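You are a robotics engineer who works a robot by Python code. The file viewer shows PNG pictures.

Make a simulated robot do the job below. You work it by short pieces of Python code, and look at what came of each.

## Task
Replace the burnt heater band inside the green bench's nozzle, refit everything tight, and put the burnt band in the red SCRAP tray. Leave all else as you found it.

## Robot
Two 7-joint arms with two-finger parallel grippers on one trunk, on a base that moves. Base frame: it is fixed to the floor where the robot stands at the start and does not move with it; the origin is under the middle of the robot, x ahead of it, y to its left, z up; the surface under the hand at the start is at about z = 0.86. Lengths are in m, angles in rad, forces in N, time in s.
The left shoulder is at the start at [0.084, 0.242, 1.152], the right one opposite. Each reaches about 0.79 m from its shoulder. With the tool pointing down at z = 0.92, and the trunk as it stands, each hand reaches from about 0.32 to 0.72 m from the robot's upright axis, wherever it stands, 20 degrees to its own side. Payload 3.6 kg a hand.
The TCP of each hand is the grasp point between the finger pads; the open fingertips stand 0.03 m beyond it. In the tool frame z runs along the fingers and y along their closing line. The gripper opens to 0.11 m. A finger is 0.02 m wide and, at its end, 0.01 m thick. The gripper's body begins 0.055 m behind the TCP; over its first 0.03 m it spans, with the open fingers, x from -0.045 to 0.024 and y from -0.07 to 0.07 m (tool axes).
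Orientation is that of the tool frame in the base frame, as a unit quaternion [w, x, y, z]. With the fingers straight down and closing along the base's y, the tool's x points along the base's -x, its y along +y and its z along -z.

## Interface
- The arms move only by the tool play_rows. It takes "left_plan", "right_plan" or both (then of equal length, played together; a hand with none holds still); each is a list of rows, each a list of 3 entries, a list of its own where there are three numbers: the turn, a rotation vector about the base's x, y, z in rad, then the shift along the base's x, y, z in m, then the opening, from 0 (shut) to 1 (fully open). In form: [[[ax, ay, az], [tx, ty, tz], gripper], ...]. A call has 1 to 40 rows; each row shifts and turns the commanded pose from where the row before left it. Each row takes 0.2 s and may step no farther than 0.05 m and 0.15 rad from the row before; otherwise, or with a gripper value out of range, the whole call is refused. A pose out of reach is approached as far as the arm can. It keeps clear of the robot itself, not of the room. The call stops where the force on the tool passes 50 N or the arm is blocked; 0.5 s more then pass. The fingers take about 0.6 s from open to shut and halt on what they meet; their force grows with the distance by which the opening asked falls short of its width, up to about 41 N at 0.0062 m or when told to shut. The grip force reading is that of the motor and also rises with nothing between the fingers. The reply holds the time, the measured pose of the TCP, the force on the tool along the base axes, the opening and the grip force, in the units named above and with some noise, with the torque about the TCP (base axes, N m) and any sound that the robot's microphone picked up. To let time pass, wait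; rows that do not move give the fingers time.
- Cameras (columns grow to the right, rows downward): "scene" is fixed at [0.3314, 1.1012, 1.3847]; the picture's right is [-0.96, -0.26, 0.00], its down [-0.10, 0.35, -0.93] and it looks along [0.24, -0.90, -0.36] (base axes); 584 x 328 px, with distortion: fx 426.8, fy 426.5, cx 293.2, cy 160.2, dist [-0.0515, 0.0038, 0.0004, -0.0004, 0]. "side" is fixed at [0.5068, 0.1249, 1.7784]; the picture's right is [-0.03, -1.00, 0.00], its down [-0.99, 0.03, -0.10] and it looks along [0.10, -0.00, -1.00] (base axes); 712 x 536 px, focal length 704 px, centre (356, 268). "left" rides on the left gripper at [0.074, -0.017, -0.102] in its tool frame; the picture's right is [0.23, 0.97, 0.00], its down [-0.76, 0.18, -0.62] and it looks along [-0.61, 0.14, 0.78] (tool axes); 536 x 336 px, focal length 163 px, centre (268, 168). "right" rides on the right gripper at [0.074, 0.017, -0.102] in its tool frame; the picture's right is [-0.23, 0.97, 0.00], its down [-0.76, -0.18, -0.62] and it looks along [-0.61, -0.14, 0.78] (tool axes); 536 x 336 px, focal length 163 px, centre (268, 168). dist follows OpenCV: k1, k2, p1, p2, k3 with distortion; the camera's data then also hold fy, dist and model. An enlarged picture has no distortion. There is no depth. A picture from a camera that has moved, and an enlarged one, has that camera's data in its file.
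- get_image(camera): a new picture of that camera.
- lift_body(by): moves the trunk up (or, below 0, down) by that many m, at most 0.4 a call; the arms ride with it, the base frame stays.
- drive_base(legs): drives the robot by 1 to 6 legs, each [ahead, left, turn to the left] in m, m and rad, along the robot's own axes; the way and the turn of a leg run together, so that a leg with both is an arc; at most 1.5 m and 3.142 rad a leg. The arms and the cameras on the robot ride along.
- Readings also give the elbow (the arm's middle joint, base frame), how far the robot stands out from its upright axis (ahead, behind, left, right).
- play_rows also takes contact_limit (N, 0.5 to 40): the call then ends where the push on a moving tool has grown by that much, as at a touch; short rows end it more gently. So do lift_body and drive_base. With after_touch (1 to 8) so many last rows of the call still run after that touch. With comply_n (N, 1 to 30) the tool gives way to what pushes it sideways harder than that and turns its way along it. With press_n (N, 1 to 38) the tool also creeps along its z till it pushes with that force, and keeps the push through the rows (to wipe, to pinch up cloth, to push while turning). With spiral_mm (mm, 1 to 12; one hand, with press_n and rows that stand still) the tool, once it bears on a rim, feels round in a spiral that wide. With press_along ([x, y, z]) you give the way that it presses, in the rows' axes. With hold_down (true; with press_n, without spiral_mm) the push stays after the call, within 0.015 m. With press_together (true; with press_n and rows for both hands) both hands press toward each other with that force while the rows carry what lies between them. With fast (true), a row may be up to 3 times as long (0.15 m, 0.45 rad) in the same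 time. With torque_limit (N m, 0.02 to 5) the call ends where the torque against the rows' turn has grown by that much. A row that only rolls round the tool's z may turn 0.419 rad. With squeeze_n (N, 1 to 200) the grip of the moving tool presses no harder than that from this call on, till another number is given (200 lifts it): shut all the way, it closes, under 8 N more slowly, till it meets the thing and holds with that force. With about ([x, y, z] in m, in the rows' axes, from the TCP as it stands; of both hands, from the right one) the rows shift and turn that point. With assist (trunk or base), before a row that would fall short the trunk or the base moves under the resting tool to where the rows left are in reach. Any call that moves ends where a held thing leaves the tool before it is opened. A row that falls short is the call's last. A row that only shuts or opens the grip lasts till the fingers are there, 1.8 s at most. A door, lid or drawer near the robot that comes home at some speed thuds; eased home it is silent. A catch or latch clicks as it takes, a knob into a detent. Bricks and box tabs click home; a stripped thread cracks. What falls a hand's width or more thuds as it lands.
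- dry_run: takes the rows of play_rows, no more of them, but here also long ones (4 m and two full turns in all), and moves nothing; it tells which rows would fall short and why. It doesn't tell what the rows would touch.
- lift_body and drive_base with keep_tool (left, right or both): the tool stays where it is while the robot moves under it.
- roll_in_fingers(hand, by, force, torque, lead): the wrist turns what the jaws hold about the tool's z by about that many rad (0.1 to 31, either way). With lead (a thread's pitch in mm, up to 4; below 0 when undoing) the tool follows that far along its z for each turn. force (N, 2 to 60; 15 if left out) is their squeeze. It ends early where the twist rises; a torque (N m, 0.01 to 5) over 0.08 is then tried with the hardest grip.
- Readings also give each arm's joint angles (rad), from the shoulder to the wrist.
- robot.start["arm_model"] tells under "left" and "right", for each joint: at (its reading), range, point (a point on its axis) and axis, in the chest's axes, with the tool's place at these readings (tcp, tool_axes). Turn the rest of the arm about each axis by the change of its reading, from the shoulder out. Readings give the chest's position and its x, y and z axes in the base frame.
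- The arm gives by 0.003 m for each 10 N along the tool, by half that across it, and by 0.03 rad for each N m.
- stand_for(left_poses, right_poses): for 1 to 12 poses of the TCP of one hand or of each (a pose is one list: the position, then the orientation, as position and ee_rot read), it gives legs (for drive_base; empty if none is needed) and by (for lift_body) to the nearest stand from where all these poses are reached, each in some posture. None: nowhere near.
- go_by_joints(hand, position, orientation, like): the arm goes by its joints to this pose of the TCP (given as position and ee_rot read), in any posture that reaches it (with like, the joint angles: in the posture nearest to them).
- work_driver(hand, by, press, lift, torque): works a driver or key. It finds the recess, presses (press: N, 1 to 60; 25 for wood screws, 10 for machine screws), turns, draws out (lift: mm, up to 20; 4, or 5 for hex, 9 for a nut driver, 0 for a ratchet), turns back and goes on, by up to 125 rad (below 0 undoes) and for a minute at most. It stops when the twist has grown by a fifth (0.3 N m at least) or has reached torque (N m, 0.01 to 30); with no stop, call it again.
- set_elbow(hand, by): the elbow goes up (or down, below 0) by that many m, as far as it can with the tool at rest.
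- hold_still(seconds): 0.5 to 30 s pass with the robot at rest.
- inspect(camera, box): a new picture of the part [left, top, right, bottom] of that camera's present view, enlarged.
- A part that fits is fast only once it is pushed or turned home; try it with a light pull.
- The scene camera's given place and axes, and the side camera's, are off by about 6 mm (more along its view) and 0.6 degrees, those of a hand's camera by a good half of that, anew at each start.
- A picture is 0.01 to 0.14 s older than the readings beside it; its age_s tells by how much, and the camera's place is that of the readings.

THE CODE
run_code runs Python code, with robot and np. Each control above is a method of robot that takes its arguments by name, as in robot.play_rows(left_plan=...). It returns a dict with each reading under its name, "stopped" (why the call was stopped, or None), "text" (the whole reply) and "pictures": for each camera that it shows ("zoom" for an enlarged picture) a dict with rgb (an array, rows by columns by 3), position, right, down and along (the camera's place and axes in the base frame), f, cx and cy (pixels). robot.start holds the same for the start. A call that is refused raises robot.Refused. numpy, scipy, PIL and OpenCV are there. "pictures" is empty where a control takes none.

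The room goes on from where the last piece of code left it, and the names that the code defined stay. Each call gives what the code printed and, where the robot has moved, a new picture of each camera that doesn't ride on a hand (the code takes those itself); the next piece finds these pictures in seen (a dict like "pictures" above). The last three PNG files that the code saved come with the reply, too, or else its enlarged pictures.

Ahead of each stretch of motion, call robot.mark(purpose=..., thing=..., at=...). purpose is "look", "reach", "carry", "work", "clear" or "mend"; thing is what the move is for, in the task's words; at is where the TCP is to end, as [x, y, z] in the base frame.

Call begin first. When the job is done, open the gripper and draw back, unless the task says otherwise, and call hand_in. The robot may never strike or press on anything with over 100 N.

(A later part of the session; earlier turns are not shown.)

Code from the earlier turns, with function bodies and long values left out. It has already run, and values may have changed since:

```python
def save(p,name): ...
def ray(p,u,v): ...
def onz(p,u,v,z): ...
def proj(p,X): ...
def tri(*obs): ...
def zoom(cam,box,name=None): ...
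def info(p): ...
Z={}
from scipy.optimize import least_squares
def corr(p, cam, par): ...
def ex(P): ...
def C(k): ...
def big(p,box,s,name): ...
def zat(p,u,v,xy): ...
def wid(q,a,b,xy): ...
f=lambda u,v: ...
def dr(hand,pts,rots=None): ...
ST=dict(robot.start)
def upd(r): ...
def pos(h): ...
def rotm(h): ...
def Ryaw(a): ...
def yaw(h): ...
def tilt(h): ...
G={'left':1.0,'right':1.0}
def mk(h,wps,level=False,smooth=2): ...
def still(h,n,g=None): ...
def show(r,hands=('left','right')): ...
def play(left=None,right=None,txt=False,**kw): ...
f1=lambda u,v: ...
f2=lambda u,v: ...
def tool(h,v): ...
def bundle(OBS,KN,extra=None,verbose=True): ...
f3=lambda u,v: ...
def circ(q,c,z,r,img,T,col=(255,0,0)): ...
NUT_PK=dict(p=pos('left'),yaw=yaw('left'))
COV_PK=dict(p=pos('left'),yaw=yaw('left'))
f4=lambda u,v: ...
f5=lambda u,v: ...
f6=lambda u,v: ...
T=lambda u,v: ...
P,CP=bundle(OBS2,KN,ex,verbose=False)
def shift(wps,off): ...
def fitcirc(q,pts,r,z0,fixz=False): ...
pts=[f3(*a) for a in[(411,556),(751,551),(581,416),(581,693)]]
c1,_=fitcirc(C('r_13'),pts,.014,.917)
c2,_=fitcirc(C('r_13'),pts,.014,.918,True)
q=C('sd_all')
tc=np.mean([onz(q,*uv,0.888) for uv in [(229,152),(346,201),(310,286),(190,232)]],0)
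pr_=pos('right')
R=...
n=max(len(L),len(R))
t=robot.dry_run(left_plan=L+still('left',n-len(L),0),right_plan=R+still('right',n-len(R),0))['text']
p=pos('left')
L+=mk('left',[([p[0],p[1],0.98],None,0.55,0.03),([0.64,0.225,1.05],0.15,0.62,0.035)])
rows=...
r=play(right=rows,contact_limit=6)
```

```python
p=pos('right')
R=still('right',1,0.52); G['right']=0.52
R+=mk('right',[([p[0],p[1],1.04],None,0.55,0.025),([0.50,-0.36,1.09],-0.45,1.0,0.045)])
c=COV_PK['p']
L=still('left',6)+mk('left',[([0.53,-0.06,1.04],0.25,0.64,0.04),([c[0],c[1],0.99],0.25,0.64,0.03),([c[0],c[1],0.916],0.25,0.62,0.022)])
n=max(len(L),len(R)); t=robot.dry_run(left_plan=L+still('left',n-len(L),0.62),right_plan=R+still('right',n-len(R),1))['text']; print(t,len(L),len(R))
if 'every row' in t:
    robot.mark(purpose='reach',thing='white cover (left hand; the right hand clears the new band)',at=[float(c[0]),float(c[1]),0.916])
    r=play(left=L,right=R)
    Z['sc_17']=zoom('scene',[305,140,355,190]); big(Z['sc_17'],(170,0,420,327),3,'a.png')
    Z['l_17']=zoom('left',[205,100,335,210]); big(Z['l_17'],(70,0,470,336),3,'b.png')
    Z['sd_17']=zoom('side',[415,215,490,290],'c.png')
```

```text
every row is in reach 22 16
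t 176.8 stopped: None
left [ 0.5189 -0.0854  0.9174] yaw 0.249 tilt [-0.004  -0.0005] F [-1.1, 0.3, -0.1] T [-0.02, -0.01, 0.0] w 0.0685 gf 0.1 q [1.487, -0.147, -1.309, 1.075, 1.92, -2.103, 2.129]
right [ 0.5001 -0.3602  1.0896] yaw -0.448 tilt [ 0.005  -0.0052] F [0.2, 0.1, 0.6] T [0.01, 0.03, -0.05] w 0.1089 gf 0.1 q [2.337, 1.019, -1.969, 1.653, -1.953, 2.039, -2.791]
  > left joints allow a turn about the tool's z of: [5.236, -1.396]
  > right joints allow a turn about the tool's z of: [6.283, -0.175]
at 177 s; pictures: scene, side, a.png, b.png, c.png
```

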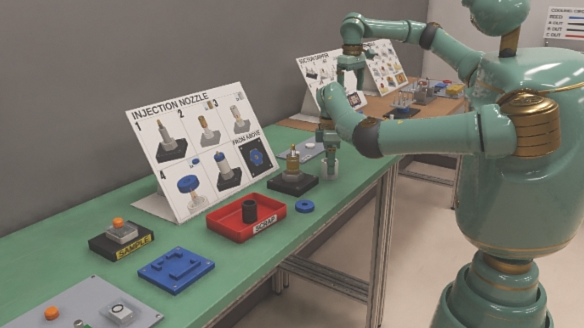

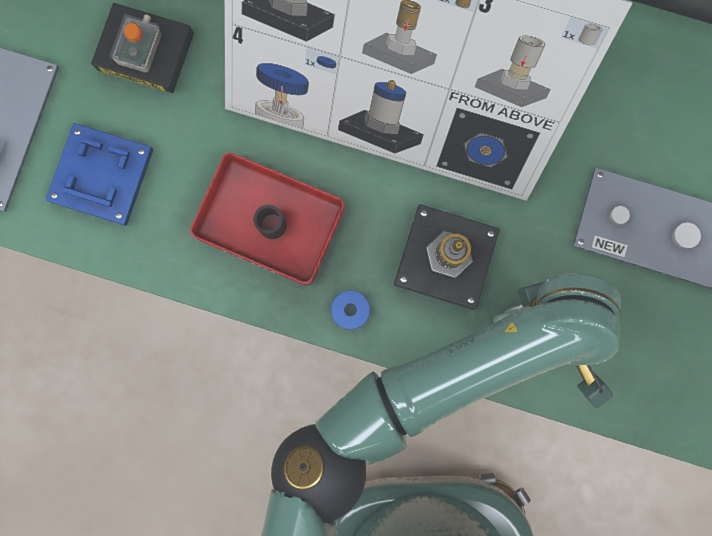

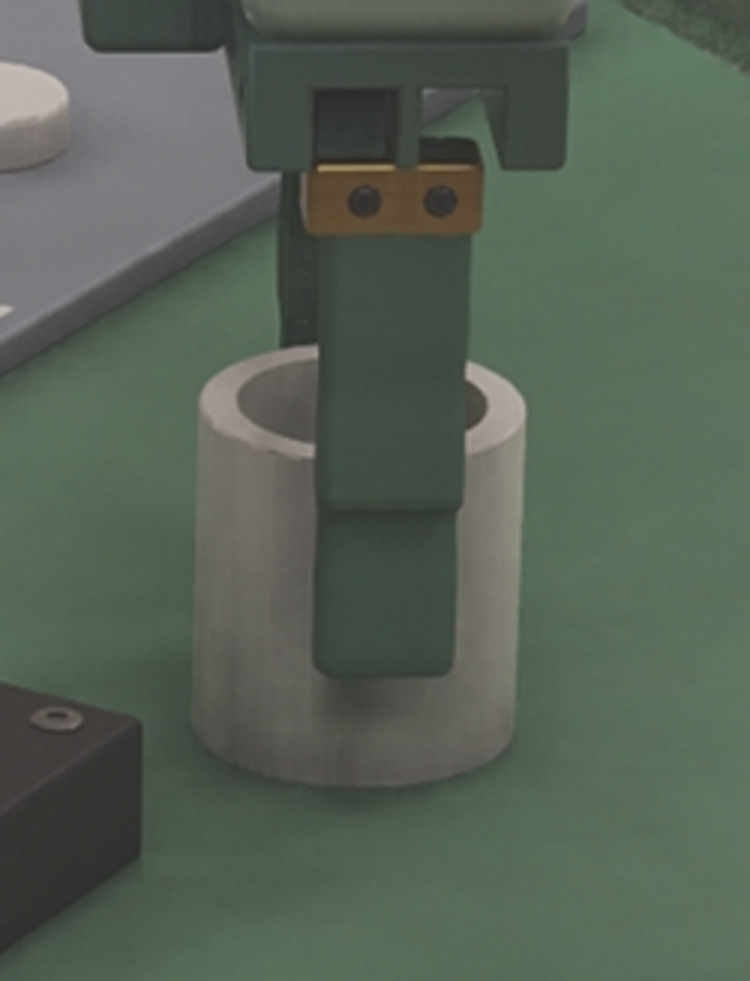

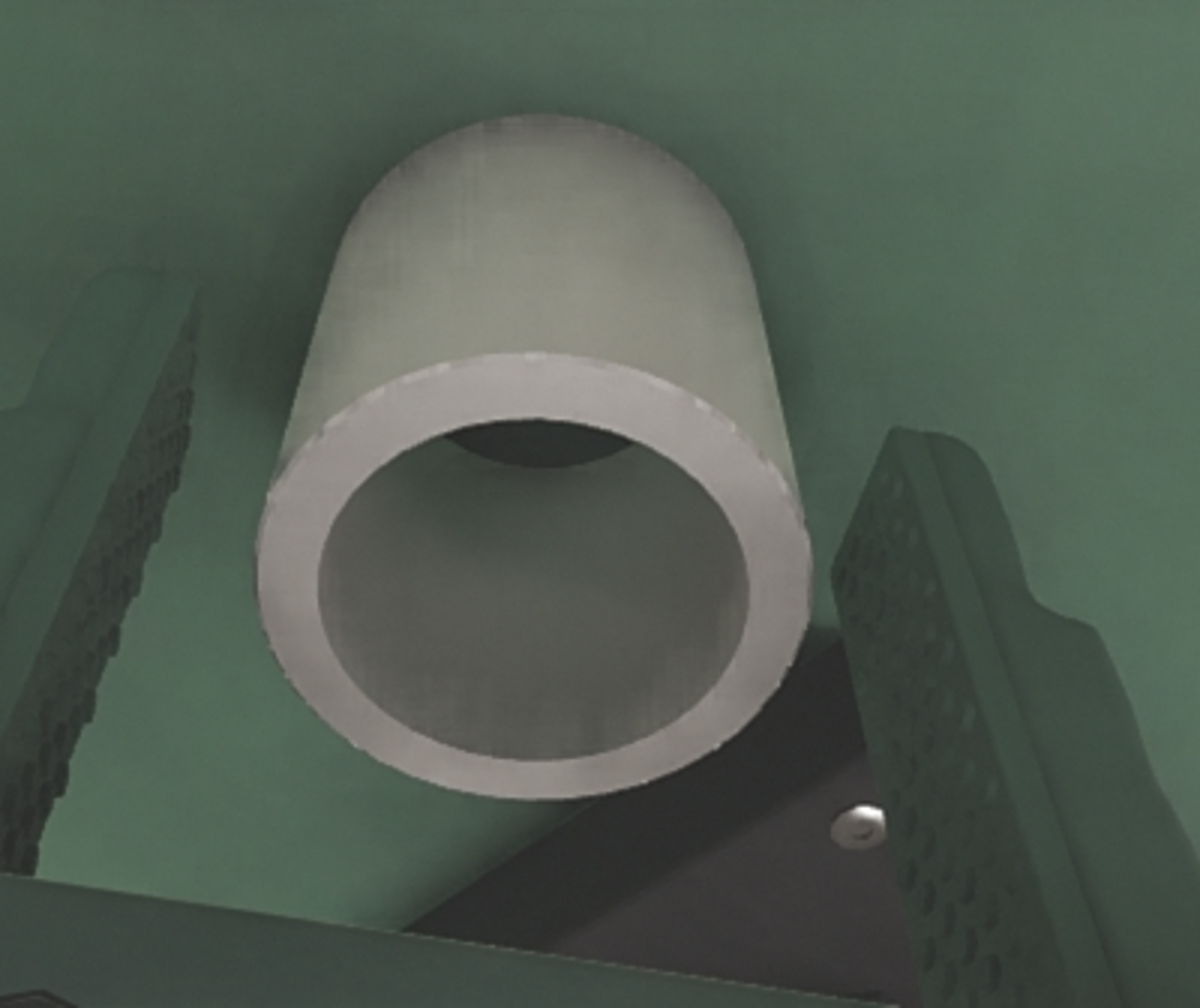

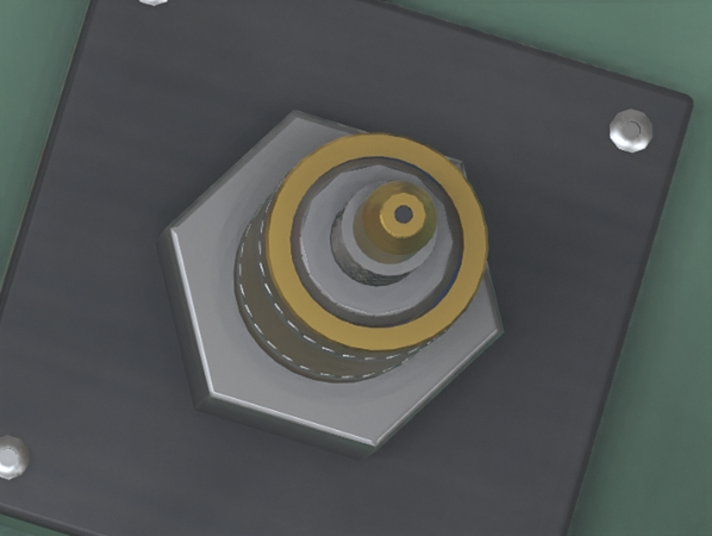

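```python
r=play(left=still('left',1,0.0),squeeze_n=15)
p=pos('left')
robot.mark(purpose='carry',thing='white cover (back onto the nozzle)',at=[0.6106,0.0066,0.961])
L=mk('left',[([p[0],p[1],1.0],None,0,0.025),([0.535,-0.068,1.06],None,0,0.035),([0.6106,0.0066,1.066],None,0,0.03),([0.6106,0.0066,1.05],None,0,0.008),([0.6106,0.0066,1.018],None,0,0.012)])
r=play(left=L)
Z['sc_18']=zoom('scene',[268,130,318,182]); big(Z['sc_18'],(170,0,420,327),3,'a.png')
Z['l_18']=zoom('left',[205,70,335,210]); big(Z['l_18'],(70,0,470,336),3,'b.png')
```

```text
t 178.8 stopped: None
left [ 0.5186 -0.0853  0.917 ] yaw 0.249 tilt [0.0017 0.0022] F [0.3, 0.6, 0.6] T [-0.01, -0.01, -0.01] w 0.0495 gf 11.8 q [1.489, -0.145, -1.312, 1.079, 1.918, -2.103, 2.133]
  > left joints allow a turn about the tool's z of: [5.236, -1.396]
t 182.7 stopped: None
left [0.6116 0.007  1.0168] yaw 0.249 tilt [-0.0005  0.004 ] F [-0.2, -0.6, -0.4] T [-0.03, -0.04, -0.02] w 0.0495 gf 12.8 q [1.707, -0.08, -1.189, 0.759, 2.072, -2.265, 1.862]
  > left joints allow a turn about the tool's z of: [4.887, -1.222]
at 183 s; pictures: scene, side, a.png, b.png
```

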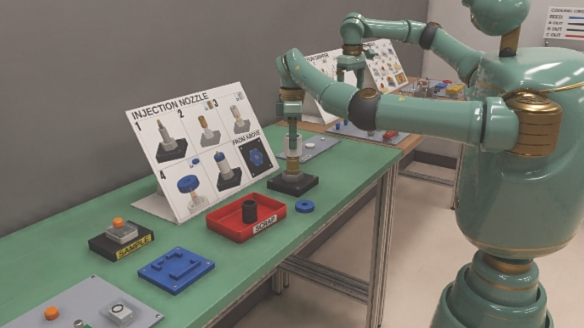

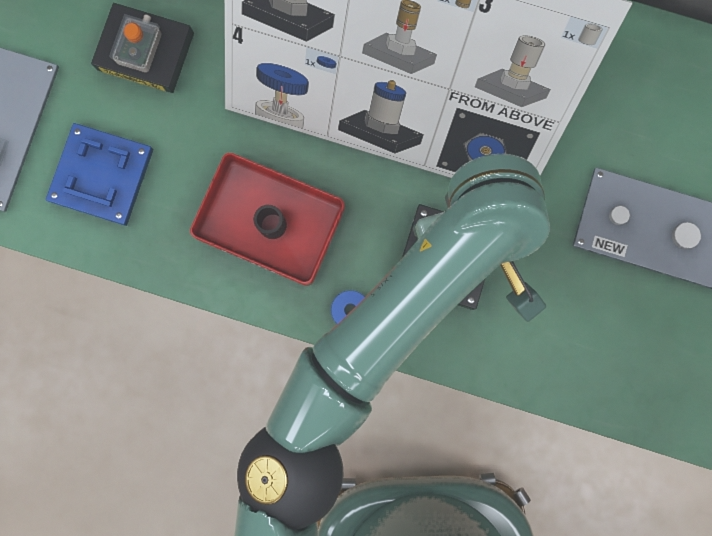

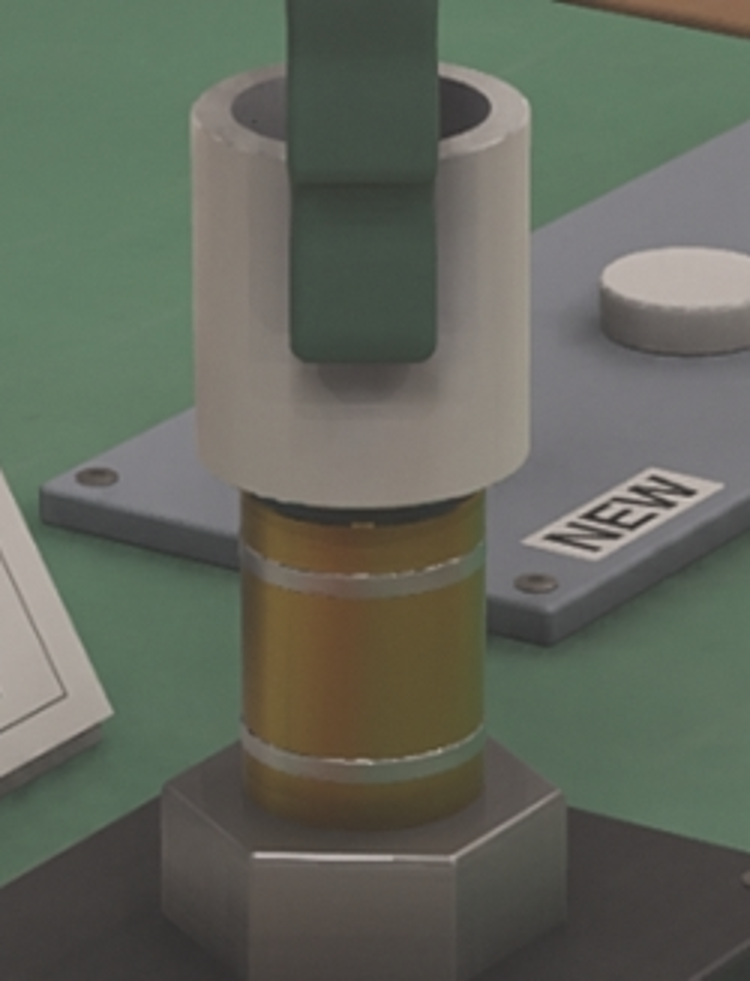

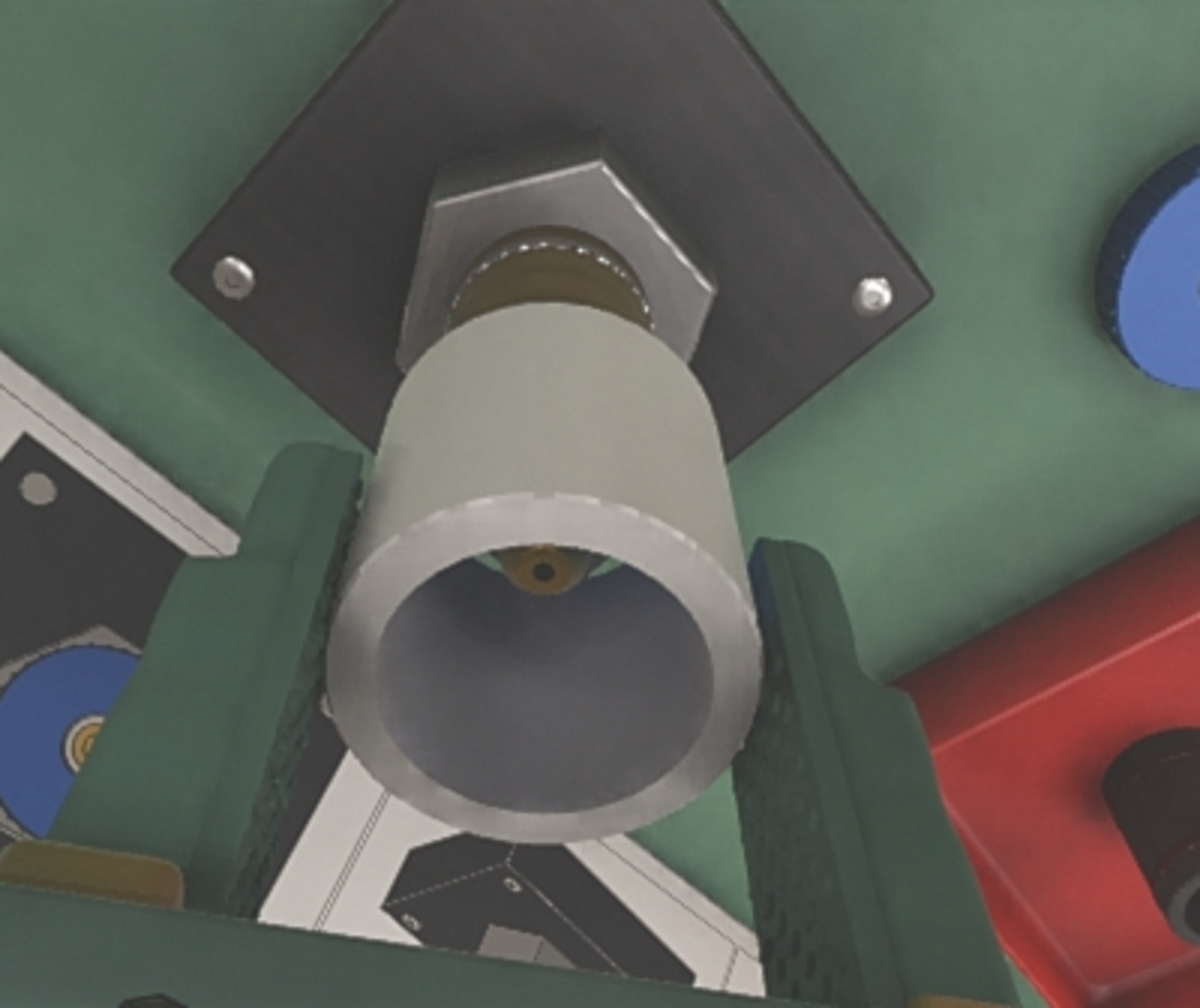

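```python
rows=[[[0,0,0],[0,-0.0003,-0.001],0],[[0,0,0],[0,-0.0003,-0.001],0]]+[[[0,0,0],[0,0,-0.0015],0]]*5+[[[0,0,0],[0,0,-0.003],0]]+[[[0,0,0],[0,0,-0.005],0]]*7+[[[0,0,0],[0,0,-0.003],0]]+[[[0,0,0],[0,0,-0.0015],0]]*8
r=play(left=rows,contact_limit=6)
Z['sc_19']=zoom('scene',[268,128,318,182]); big(Z['sc_19'],(170,0,420,327),3,'a.png')
Z['l_19']=zoom('left',[205,100,335,210]); big(Z['l_19'],(70,0,470,336),3,'b.png')
Z['sd_nut']=zoom('side',[315,280,385,340],'c.png')
```

```text
t 187.6 stopped: stopped in row 22 (left hand): the force on the tool changed by as much as was asked; the commanded pose now lies on the row's line, as far along as the tool got
left [0.6118 0.0073 0.9623] yaw 0.249 tilt [0.0017 0.0022] F [0.5, -0.6, -0.5] T [0.02, -0.04, 0.01] w 0.0495 gf 12.1 q [1.607, -0.077, -1.204, 0.77, 1.937, -2.142, 1.782]
  > left joints allow a turn about the tool's z of: [4.712, -1.222]
  > stopped in row 22 (left hand): the force on the tool changed by as much as was asked; the commanded pose now lies on the row's line, as far along as the tool got
at 188 s; pictures: scene, side, a.png, b.png, c.png
```

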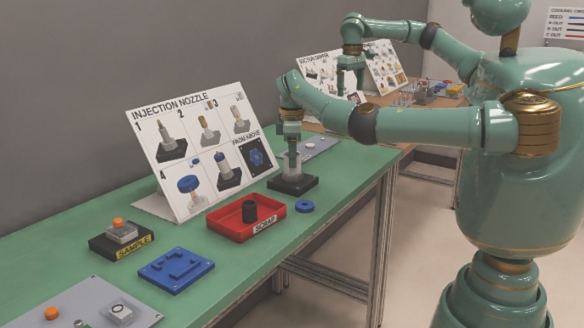

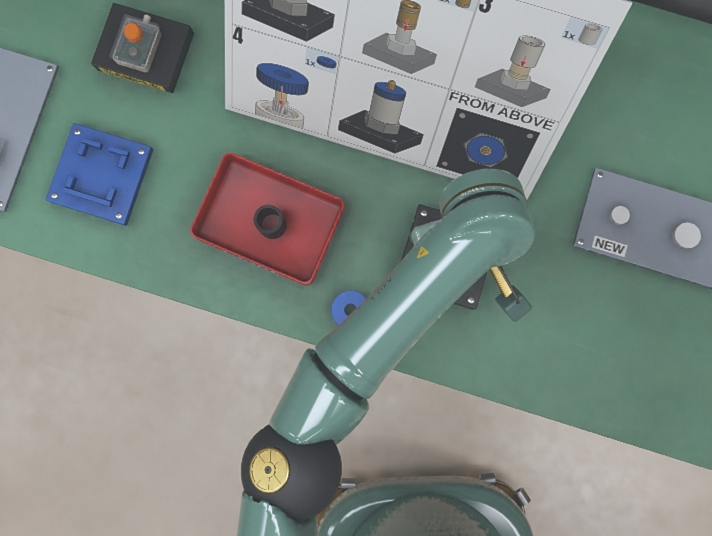

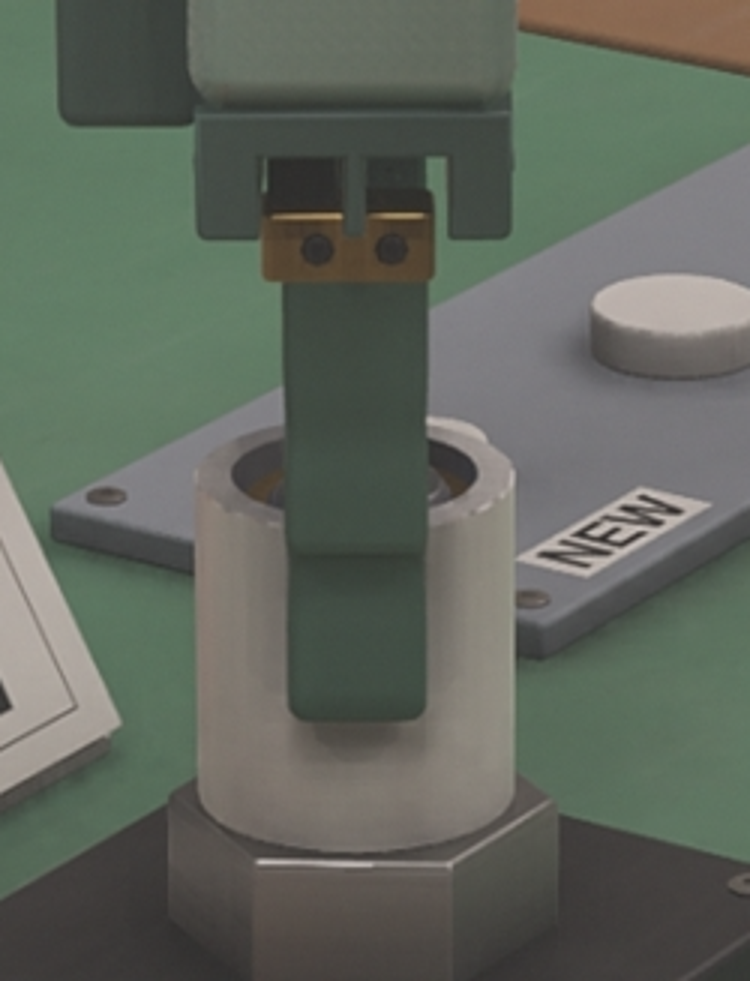

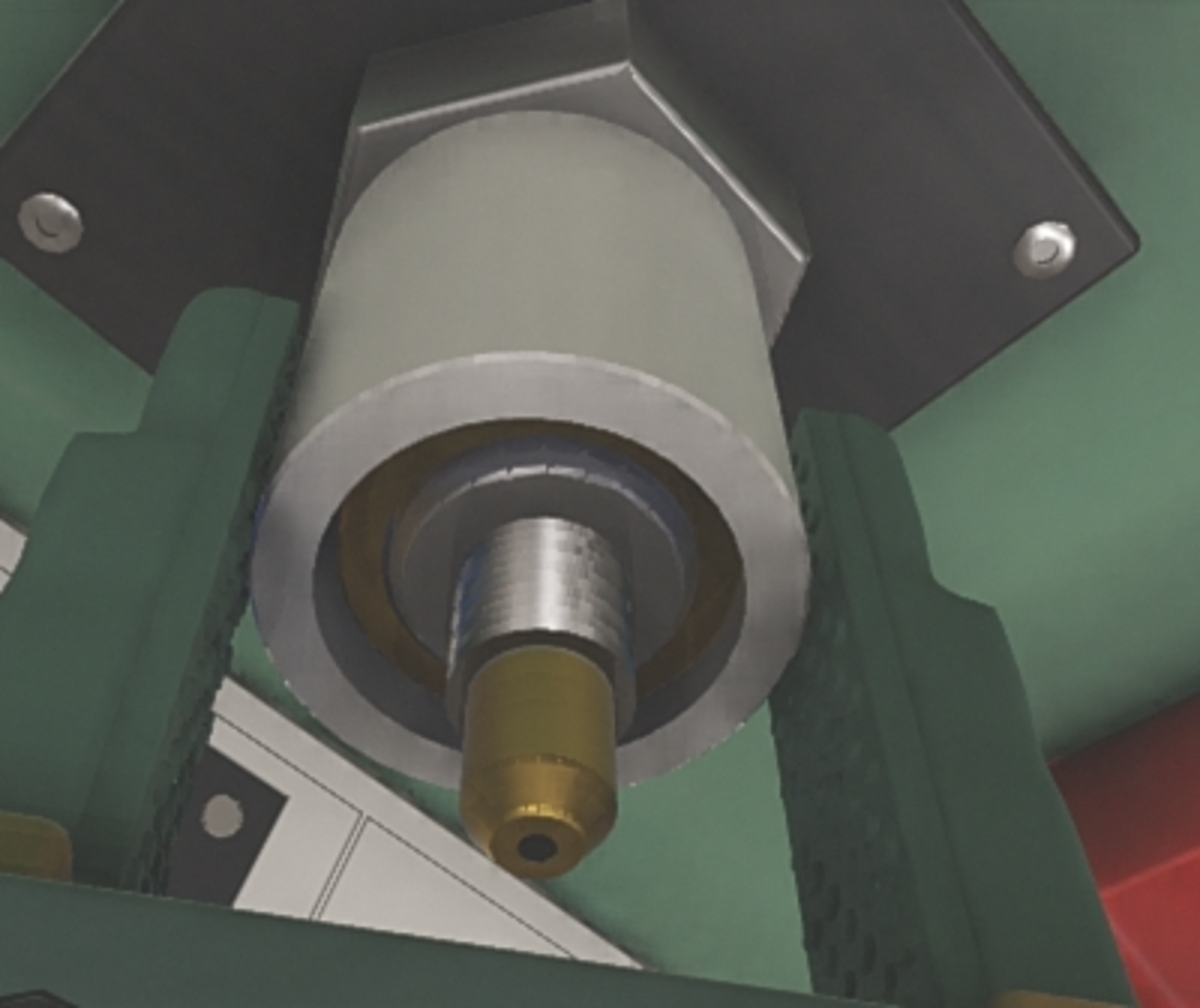

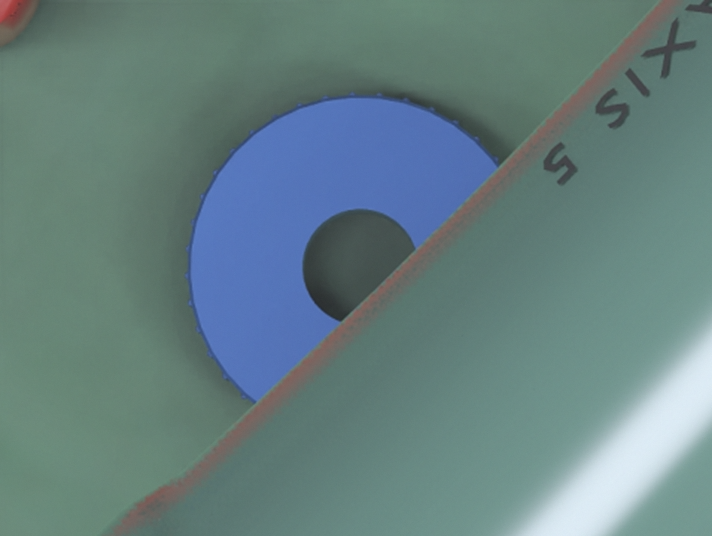

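```python
print('nut from above',onz(C('sd_nut'),360,266,0.8745), NUT_PK)
r=play(left=[[[0,0,0],[-0.0009,0.0005,-0.0006],0]]+still('left',1,0.6))
p=pos('left'); c=np.array([0.5477,0.135])
robot.mark(purpose='reach',thing='blue nut',at=[0.5477,0.135,0.8945])
r=play(left=mk('left',[([p[0],p[1],1.04],None,0.62,0.025),([0.555,0.122,1.035],0.7,0.64,0.035),([c[0],c[1],0.985],0.75,0.64,0.035),([c[0],c[1],0.915],0.75,0.62,0.026),([c[0],c[1],0.896],0.75,0.6,0.01)]))
Z['sc_20']=zoom('scene',[280,180,330,222]); big(Z['sc_20'],(170,90,420,300),4,'a.png')
Z['l_20']=zoom('left',[205,90,335,200]); big(Z['l_20'],(70,0,470,336),3,'b.png')
Z['sd_20']=zoom('side',[415,215,490,290],'c.png')
```

```text
nut from above [0.54628865 0.13314269 0.8745    ] {'p': array([0.5476, 0.134 , 0.8931]), 'yaw': 0.7517253621556175}
t 188.2 stopped: None
left [0.6105 0.0066 0.9591] yaw 0.249 tilt [-0.0005  0.004 ] F [-0.4, -0.5, 1.0] T [0.0, 0.02, 0.04] w 0.0654 gf 0.1 q [1.6, -0.07, -1.206, 0.787, 1.939, -2.142, 1.791]
  > left joints allow a turn about the tool's z of: [4.712, -1.222]
t 192.0 stopped: None
left [0.5466 0.1352 0.8974] yaw 0.749 tilt [ 0.0052 -0.0023] F [0.6, 0.1, -0.4] T [-0.02, 0.0, 0.01] w 0.066 gf 0.2 q [1.417, 0.473, -1.285, 1.506, 1.958, -2.058, 2.417]
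  > left joints allow a turn about the tool's z of: [5.76, -0.698]
at 192 s; pictures: scene, side, a.png, b.png, c.png
```

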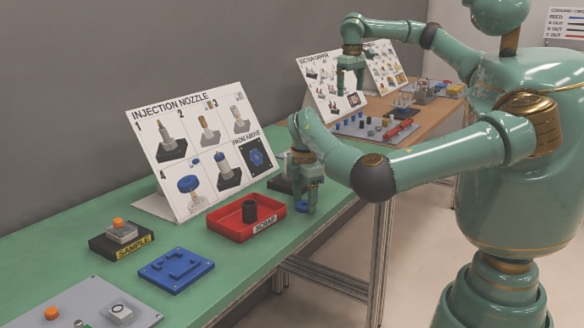

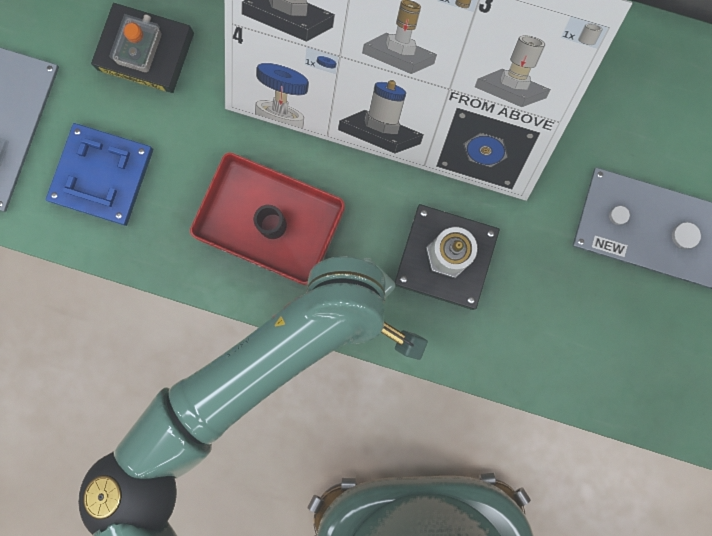

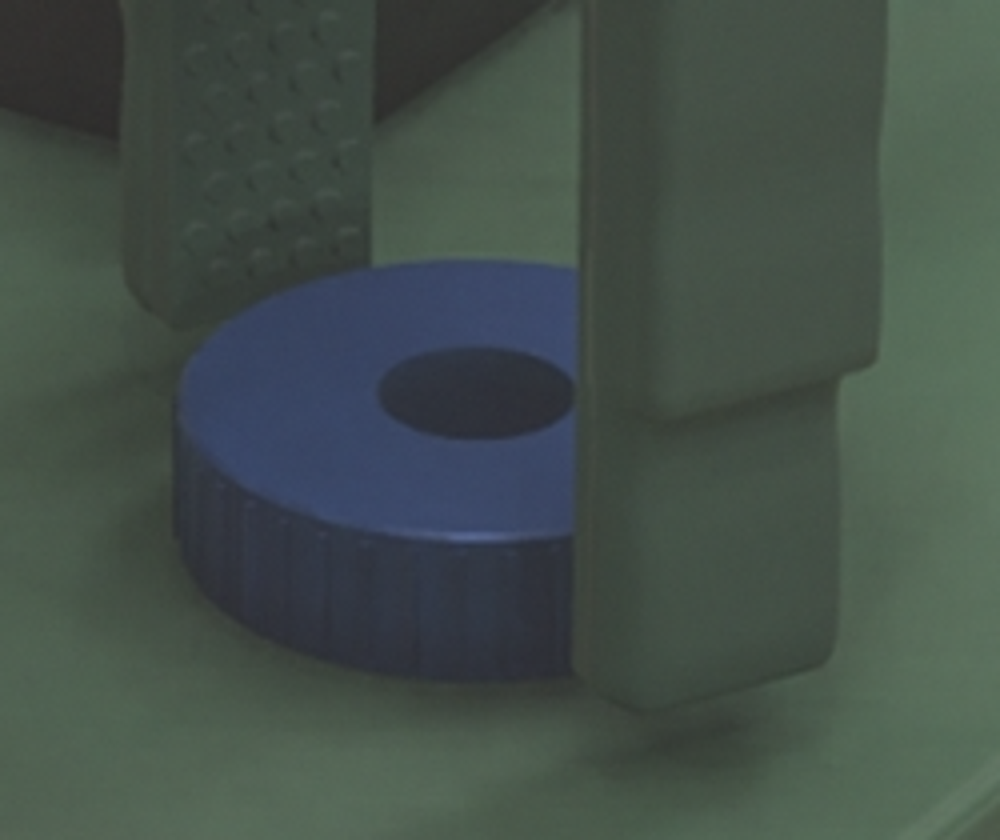

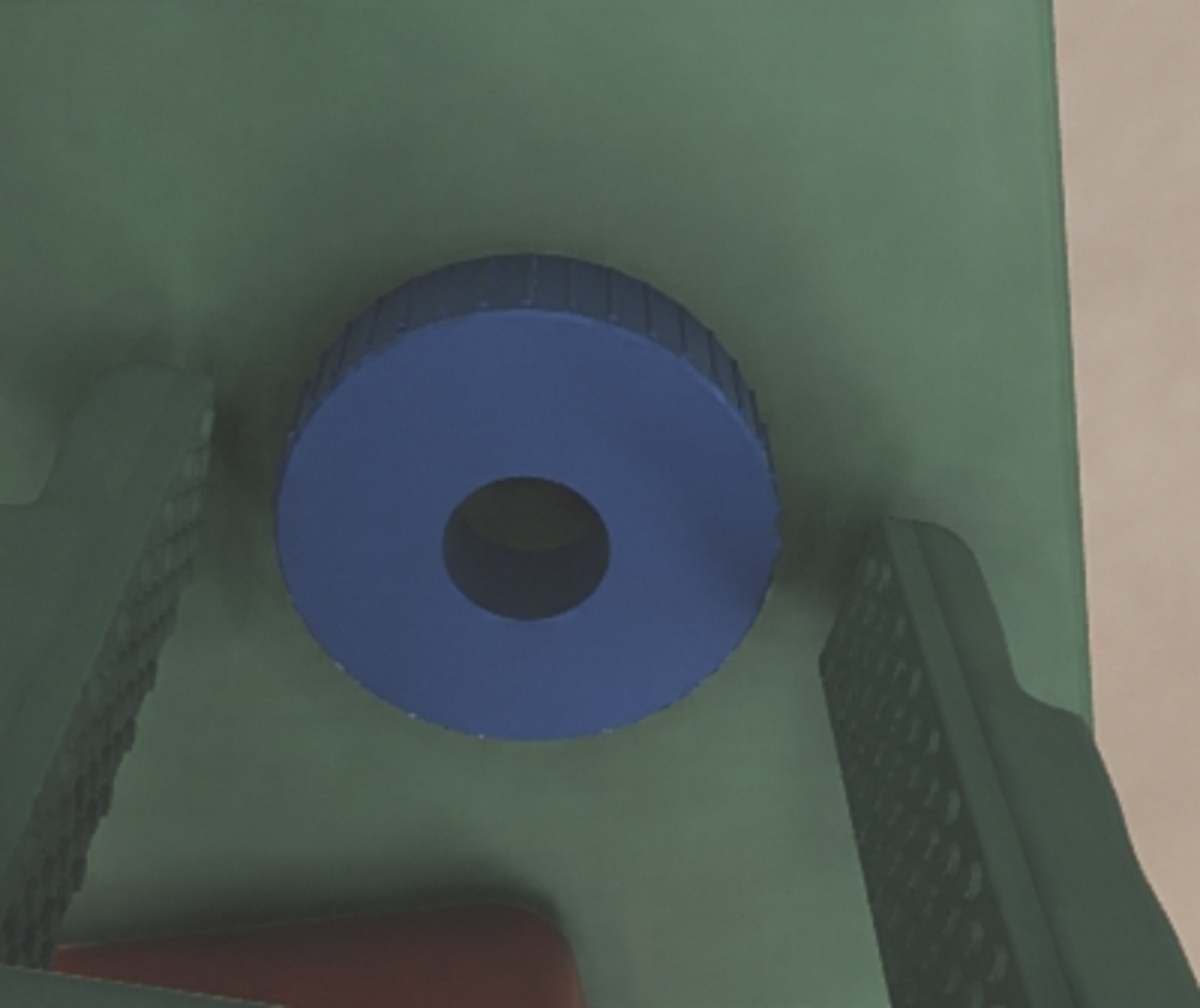

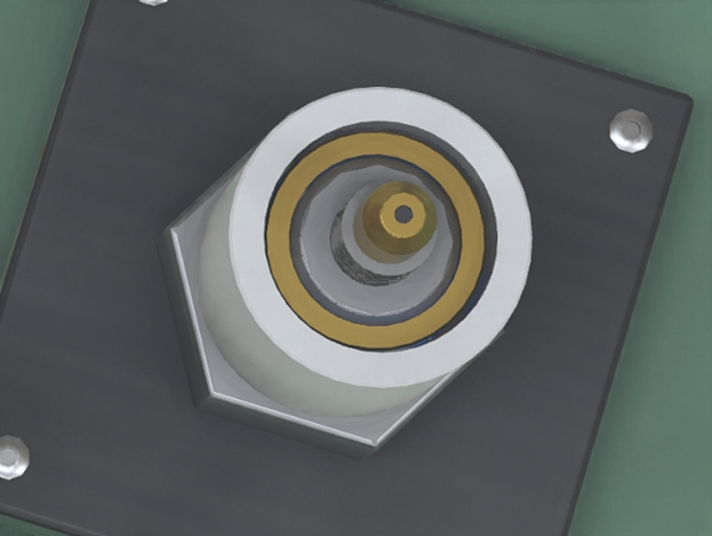

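```python
def intool(k,c):
    p=Z[k]; M=np.array([p['right'],p['down'],p['along']]).T
    Mt=np.array([[0.2278,0.9737,0],[-0.7615,0.1782,-0.6232],[-0.6068,0.142,0.7821]]).T
    return Mt@M.T@(c-p['position'])+np.array([0.0745,-0.0172,-0.1015])
for k,pts in [('l_20',[(277,525),(779,525),(528,310),(528,741)]),('l_3',[(279,550),(792,550),(535,342),(535,770)]),('l_5',[(283,560),(794,560),(538,345),(538,777)]),('l_2',[(267,580),(779,580),(523,372),(523,797)])]:
    c,e=fitcirc(C(k),[f3(*a) for a in pts],.025,Z[k]['position'][2]-0.12); print(k,c,intool(k,c).round(4))
q=C('sc_20'); f7=lambda u,v:(170+u/4-.375,90+v/4-.375); w=ST['left_grip_width']
print(proj(q,tool('left',[0,w/2+.005,.03])),f7(705,675),proj(q,tool('left',[0,-w/2-.005,.03])),f7(247.5,295), onz(q,*f7(479,393),0.8745))
```

```text
l_20 [0.5462 0.1341 0.8722] [ 0.0018 -0.0015  0.0247]
l_3 [0.6109 0.0066 0.9748] [ 0.001  -0.0004  0.0207]
l_5 [0.6105 0.0068 0.9828] [ 0.0009 -0.      0.02  ]
l_2 [0.6106 0.0063 0.9727] [-0.0013 -0.0011  0.0188]
[344.93113368 254.25302574] (345.875, 258.375) [231.57031965 159.45687581] (231.5, 163.375) [0.54569402 0.13573286 0.8745    ]
at 192 s; pictures: none, as the robot has not moved
```

```python
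r=play(left=[[[0,0,0],[0.0001,-0.001,-0.0018],0.56],[[0,0,0],[0,-0.0007,-0.0014],0.52]]+still('left',1,0.0),squeeze_n=20)
p=pos('left')
robot.mark(purpose='carry',thing='blue nut (back onto the nozzle)',at=[0.6106,0.0066,1.0])
L=mk('left',[([p[0],p[1],0.985],None,0,0.028),([0.556,0.118,1.04],0.85,0,0.035),([0.6106,0.0066,1.042],1.15,0,0.032),([0.6106,0.0066,1.026],1.15,0,0.008)])
print(robot.dry_run(left_plan=L)['text'])
r=play(left=L)
Z['sc_21']=zoom('scene',[270,128,316,172]); big(Z['sc_21'],(160,0,430,327),3,'a.png')
Z['l_21']=zoom('left',[205,90,335,200]); big(Z['l_21'],(70,0,470,336),3,'b.png')
```

```text
t 193.3 stopped: None
left [0.5459 0.1361 0.8947] yaw 0.749 tilt [ 0.0033 -0.003 ] F [-0.3, 0.0, 0.0] T [-0.02, 0.0, -0.02] w 0.0479 gf 19.9 q [1.415, 0.468, -1.286, 1.497, 1.955, -2.056, 2.412]
  > left joints allow a turn about the tool's z of: [5.76, -0.698]
every row is in reach
t 196.7 stopped: None
left [0.611  0.0037 1.0266] yaw 1.148 tilt [ 0.0055 -0.0012] F [-0.3, 0.3, -0.9] T [0.01, 0.03, 0.0] w 0.048 gf 19.7 q [1.805, -0.073, -1.395, 0.735, 2.217, -2.136, 2.69]
  > left joints allow a turn about the tool's z of: [5.934, -0.349]
at 197 s; pictures: scene, side, a.png, b.png
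```

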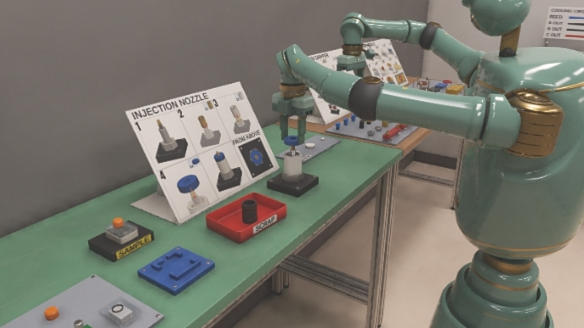

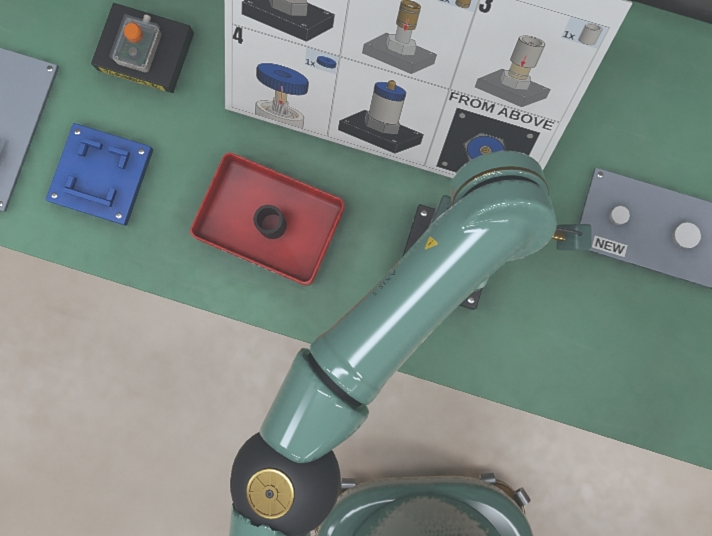

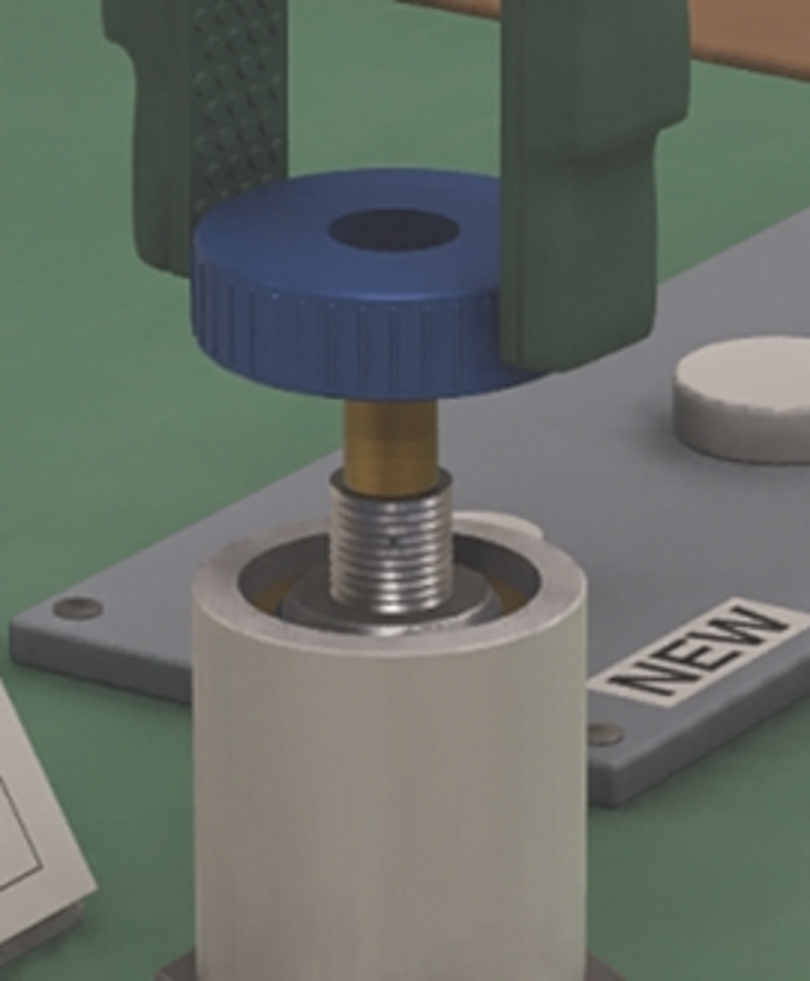

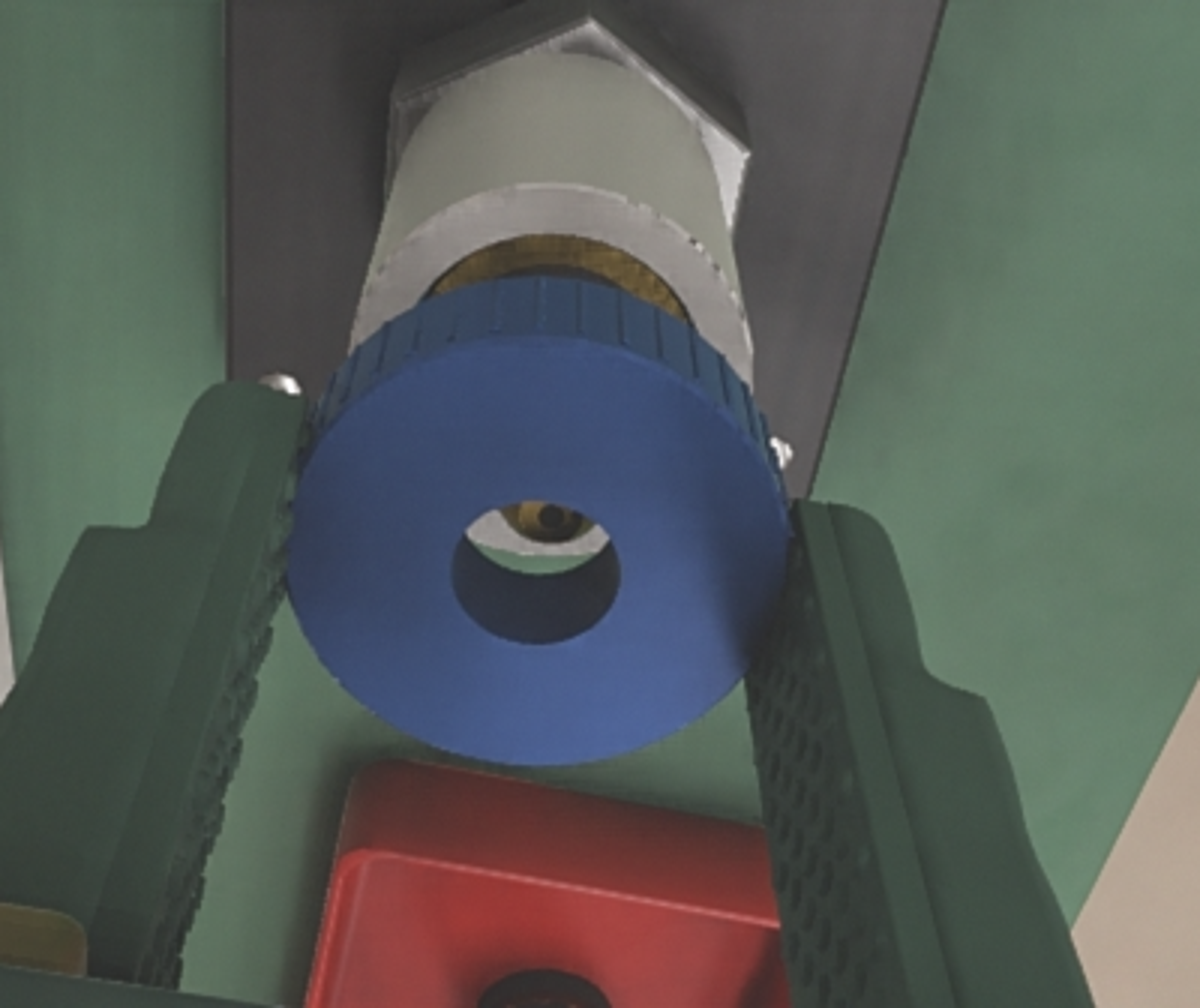

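```python
def nut_off(kl,ks,ring,tipuv,holeuv,studuv):
    q=C(kl); c,e=fitcirc(q,ring,.025,q['position'][2]-0.12)
    o,d=ray(q,*tipuv); T=P['tip']
    qs=C(ks)
    def res(x): # x: shift of hand camera
        r=list(np.cross(T-(o+x),d)/0.0002)
        r+=list((proj(qs,c+x)-np.array(holeuv)-bias)/0.6)
        return r
    bias=proj(qs,T)-np.array(studuv)
    s=least_squares(res,np.zeros(3),x_scale=.001); print('nut top',(c+s.x).round(4),'camera shift',s.x.round(4),'res',s.fun.round(1),'nut in tool',intool(kl,c).round(4))
    return T[:2]-(c+s.x)[:2]
f8=lambda u,v:(160+u/3-.33,v/3-.33)
pt=proj(C('sc_21'),P['tip']); print(pt,f8(391,0))
d=nut_off('l_21','sc_21',[f3(*a) for a in[(287,550),(790,550),(538,336),(538,767)]],f3(552,517),f8(394,229),(f8(391,0)[0],pt[1])); print(d)
```

```text
[289.25262803 119.35238279] (290.0033333333334, -0.33)
nut top [0.611  0.0033 1.0057] camera shift [-0.0004 -0.0005  0.003 ] res [-0.  0.  0. -0. -0.] nut in tool [ 0.0005 -0.0001  0.0223]
[-0.00033177  0.0031716 ]
at 197 s; pictures: none, as the robot has not moved
```

```python
rows=[[[0,0,0],[-0.0002,0.0013,-0.0005],0],[[0,0,0],[-0.0001,0.0012,-0.0015],0]]+[[[0,0,0],[0,0,-0.003],0]]*4
r=play(left=rows,contact_limit=4)
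Z['sc_22']=zoom('scene',[270,128,316,172]); big(Z['sc_22'],(160,0,430,327),3,'a.png')
Z['l_22']=zoom('left',[205,90,335,200]); big(Z['l_22'],(70,0,470,336),3,'b.png')
```

```text
t 198.3 stopped: None
left [0.6115 0.0065 1.0124] yaw 1.148 tilt [ 0.0039 -0.0023] F [0.3, 0.8, -0.3] T [-0.02, 0.04, 0.01] w 0.048 gf 19.4 q [1.778, -0.059, -1.4, 0.757, 2.187, -2.108, 2.681]
  > left joints allow a turn about the tool's z of: [5.76, -0.349]
at 198 s; pictures: scene, side, a.png, b.png
```

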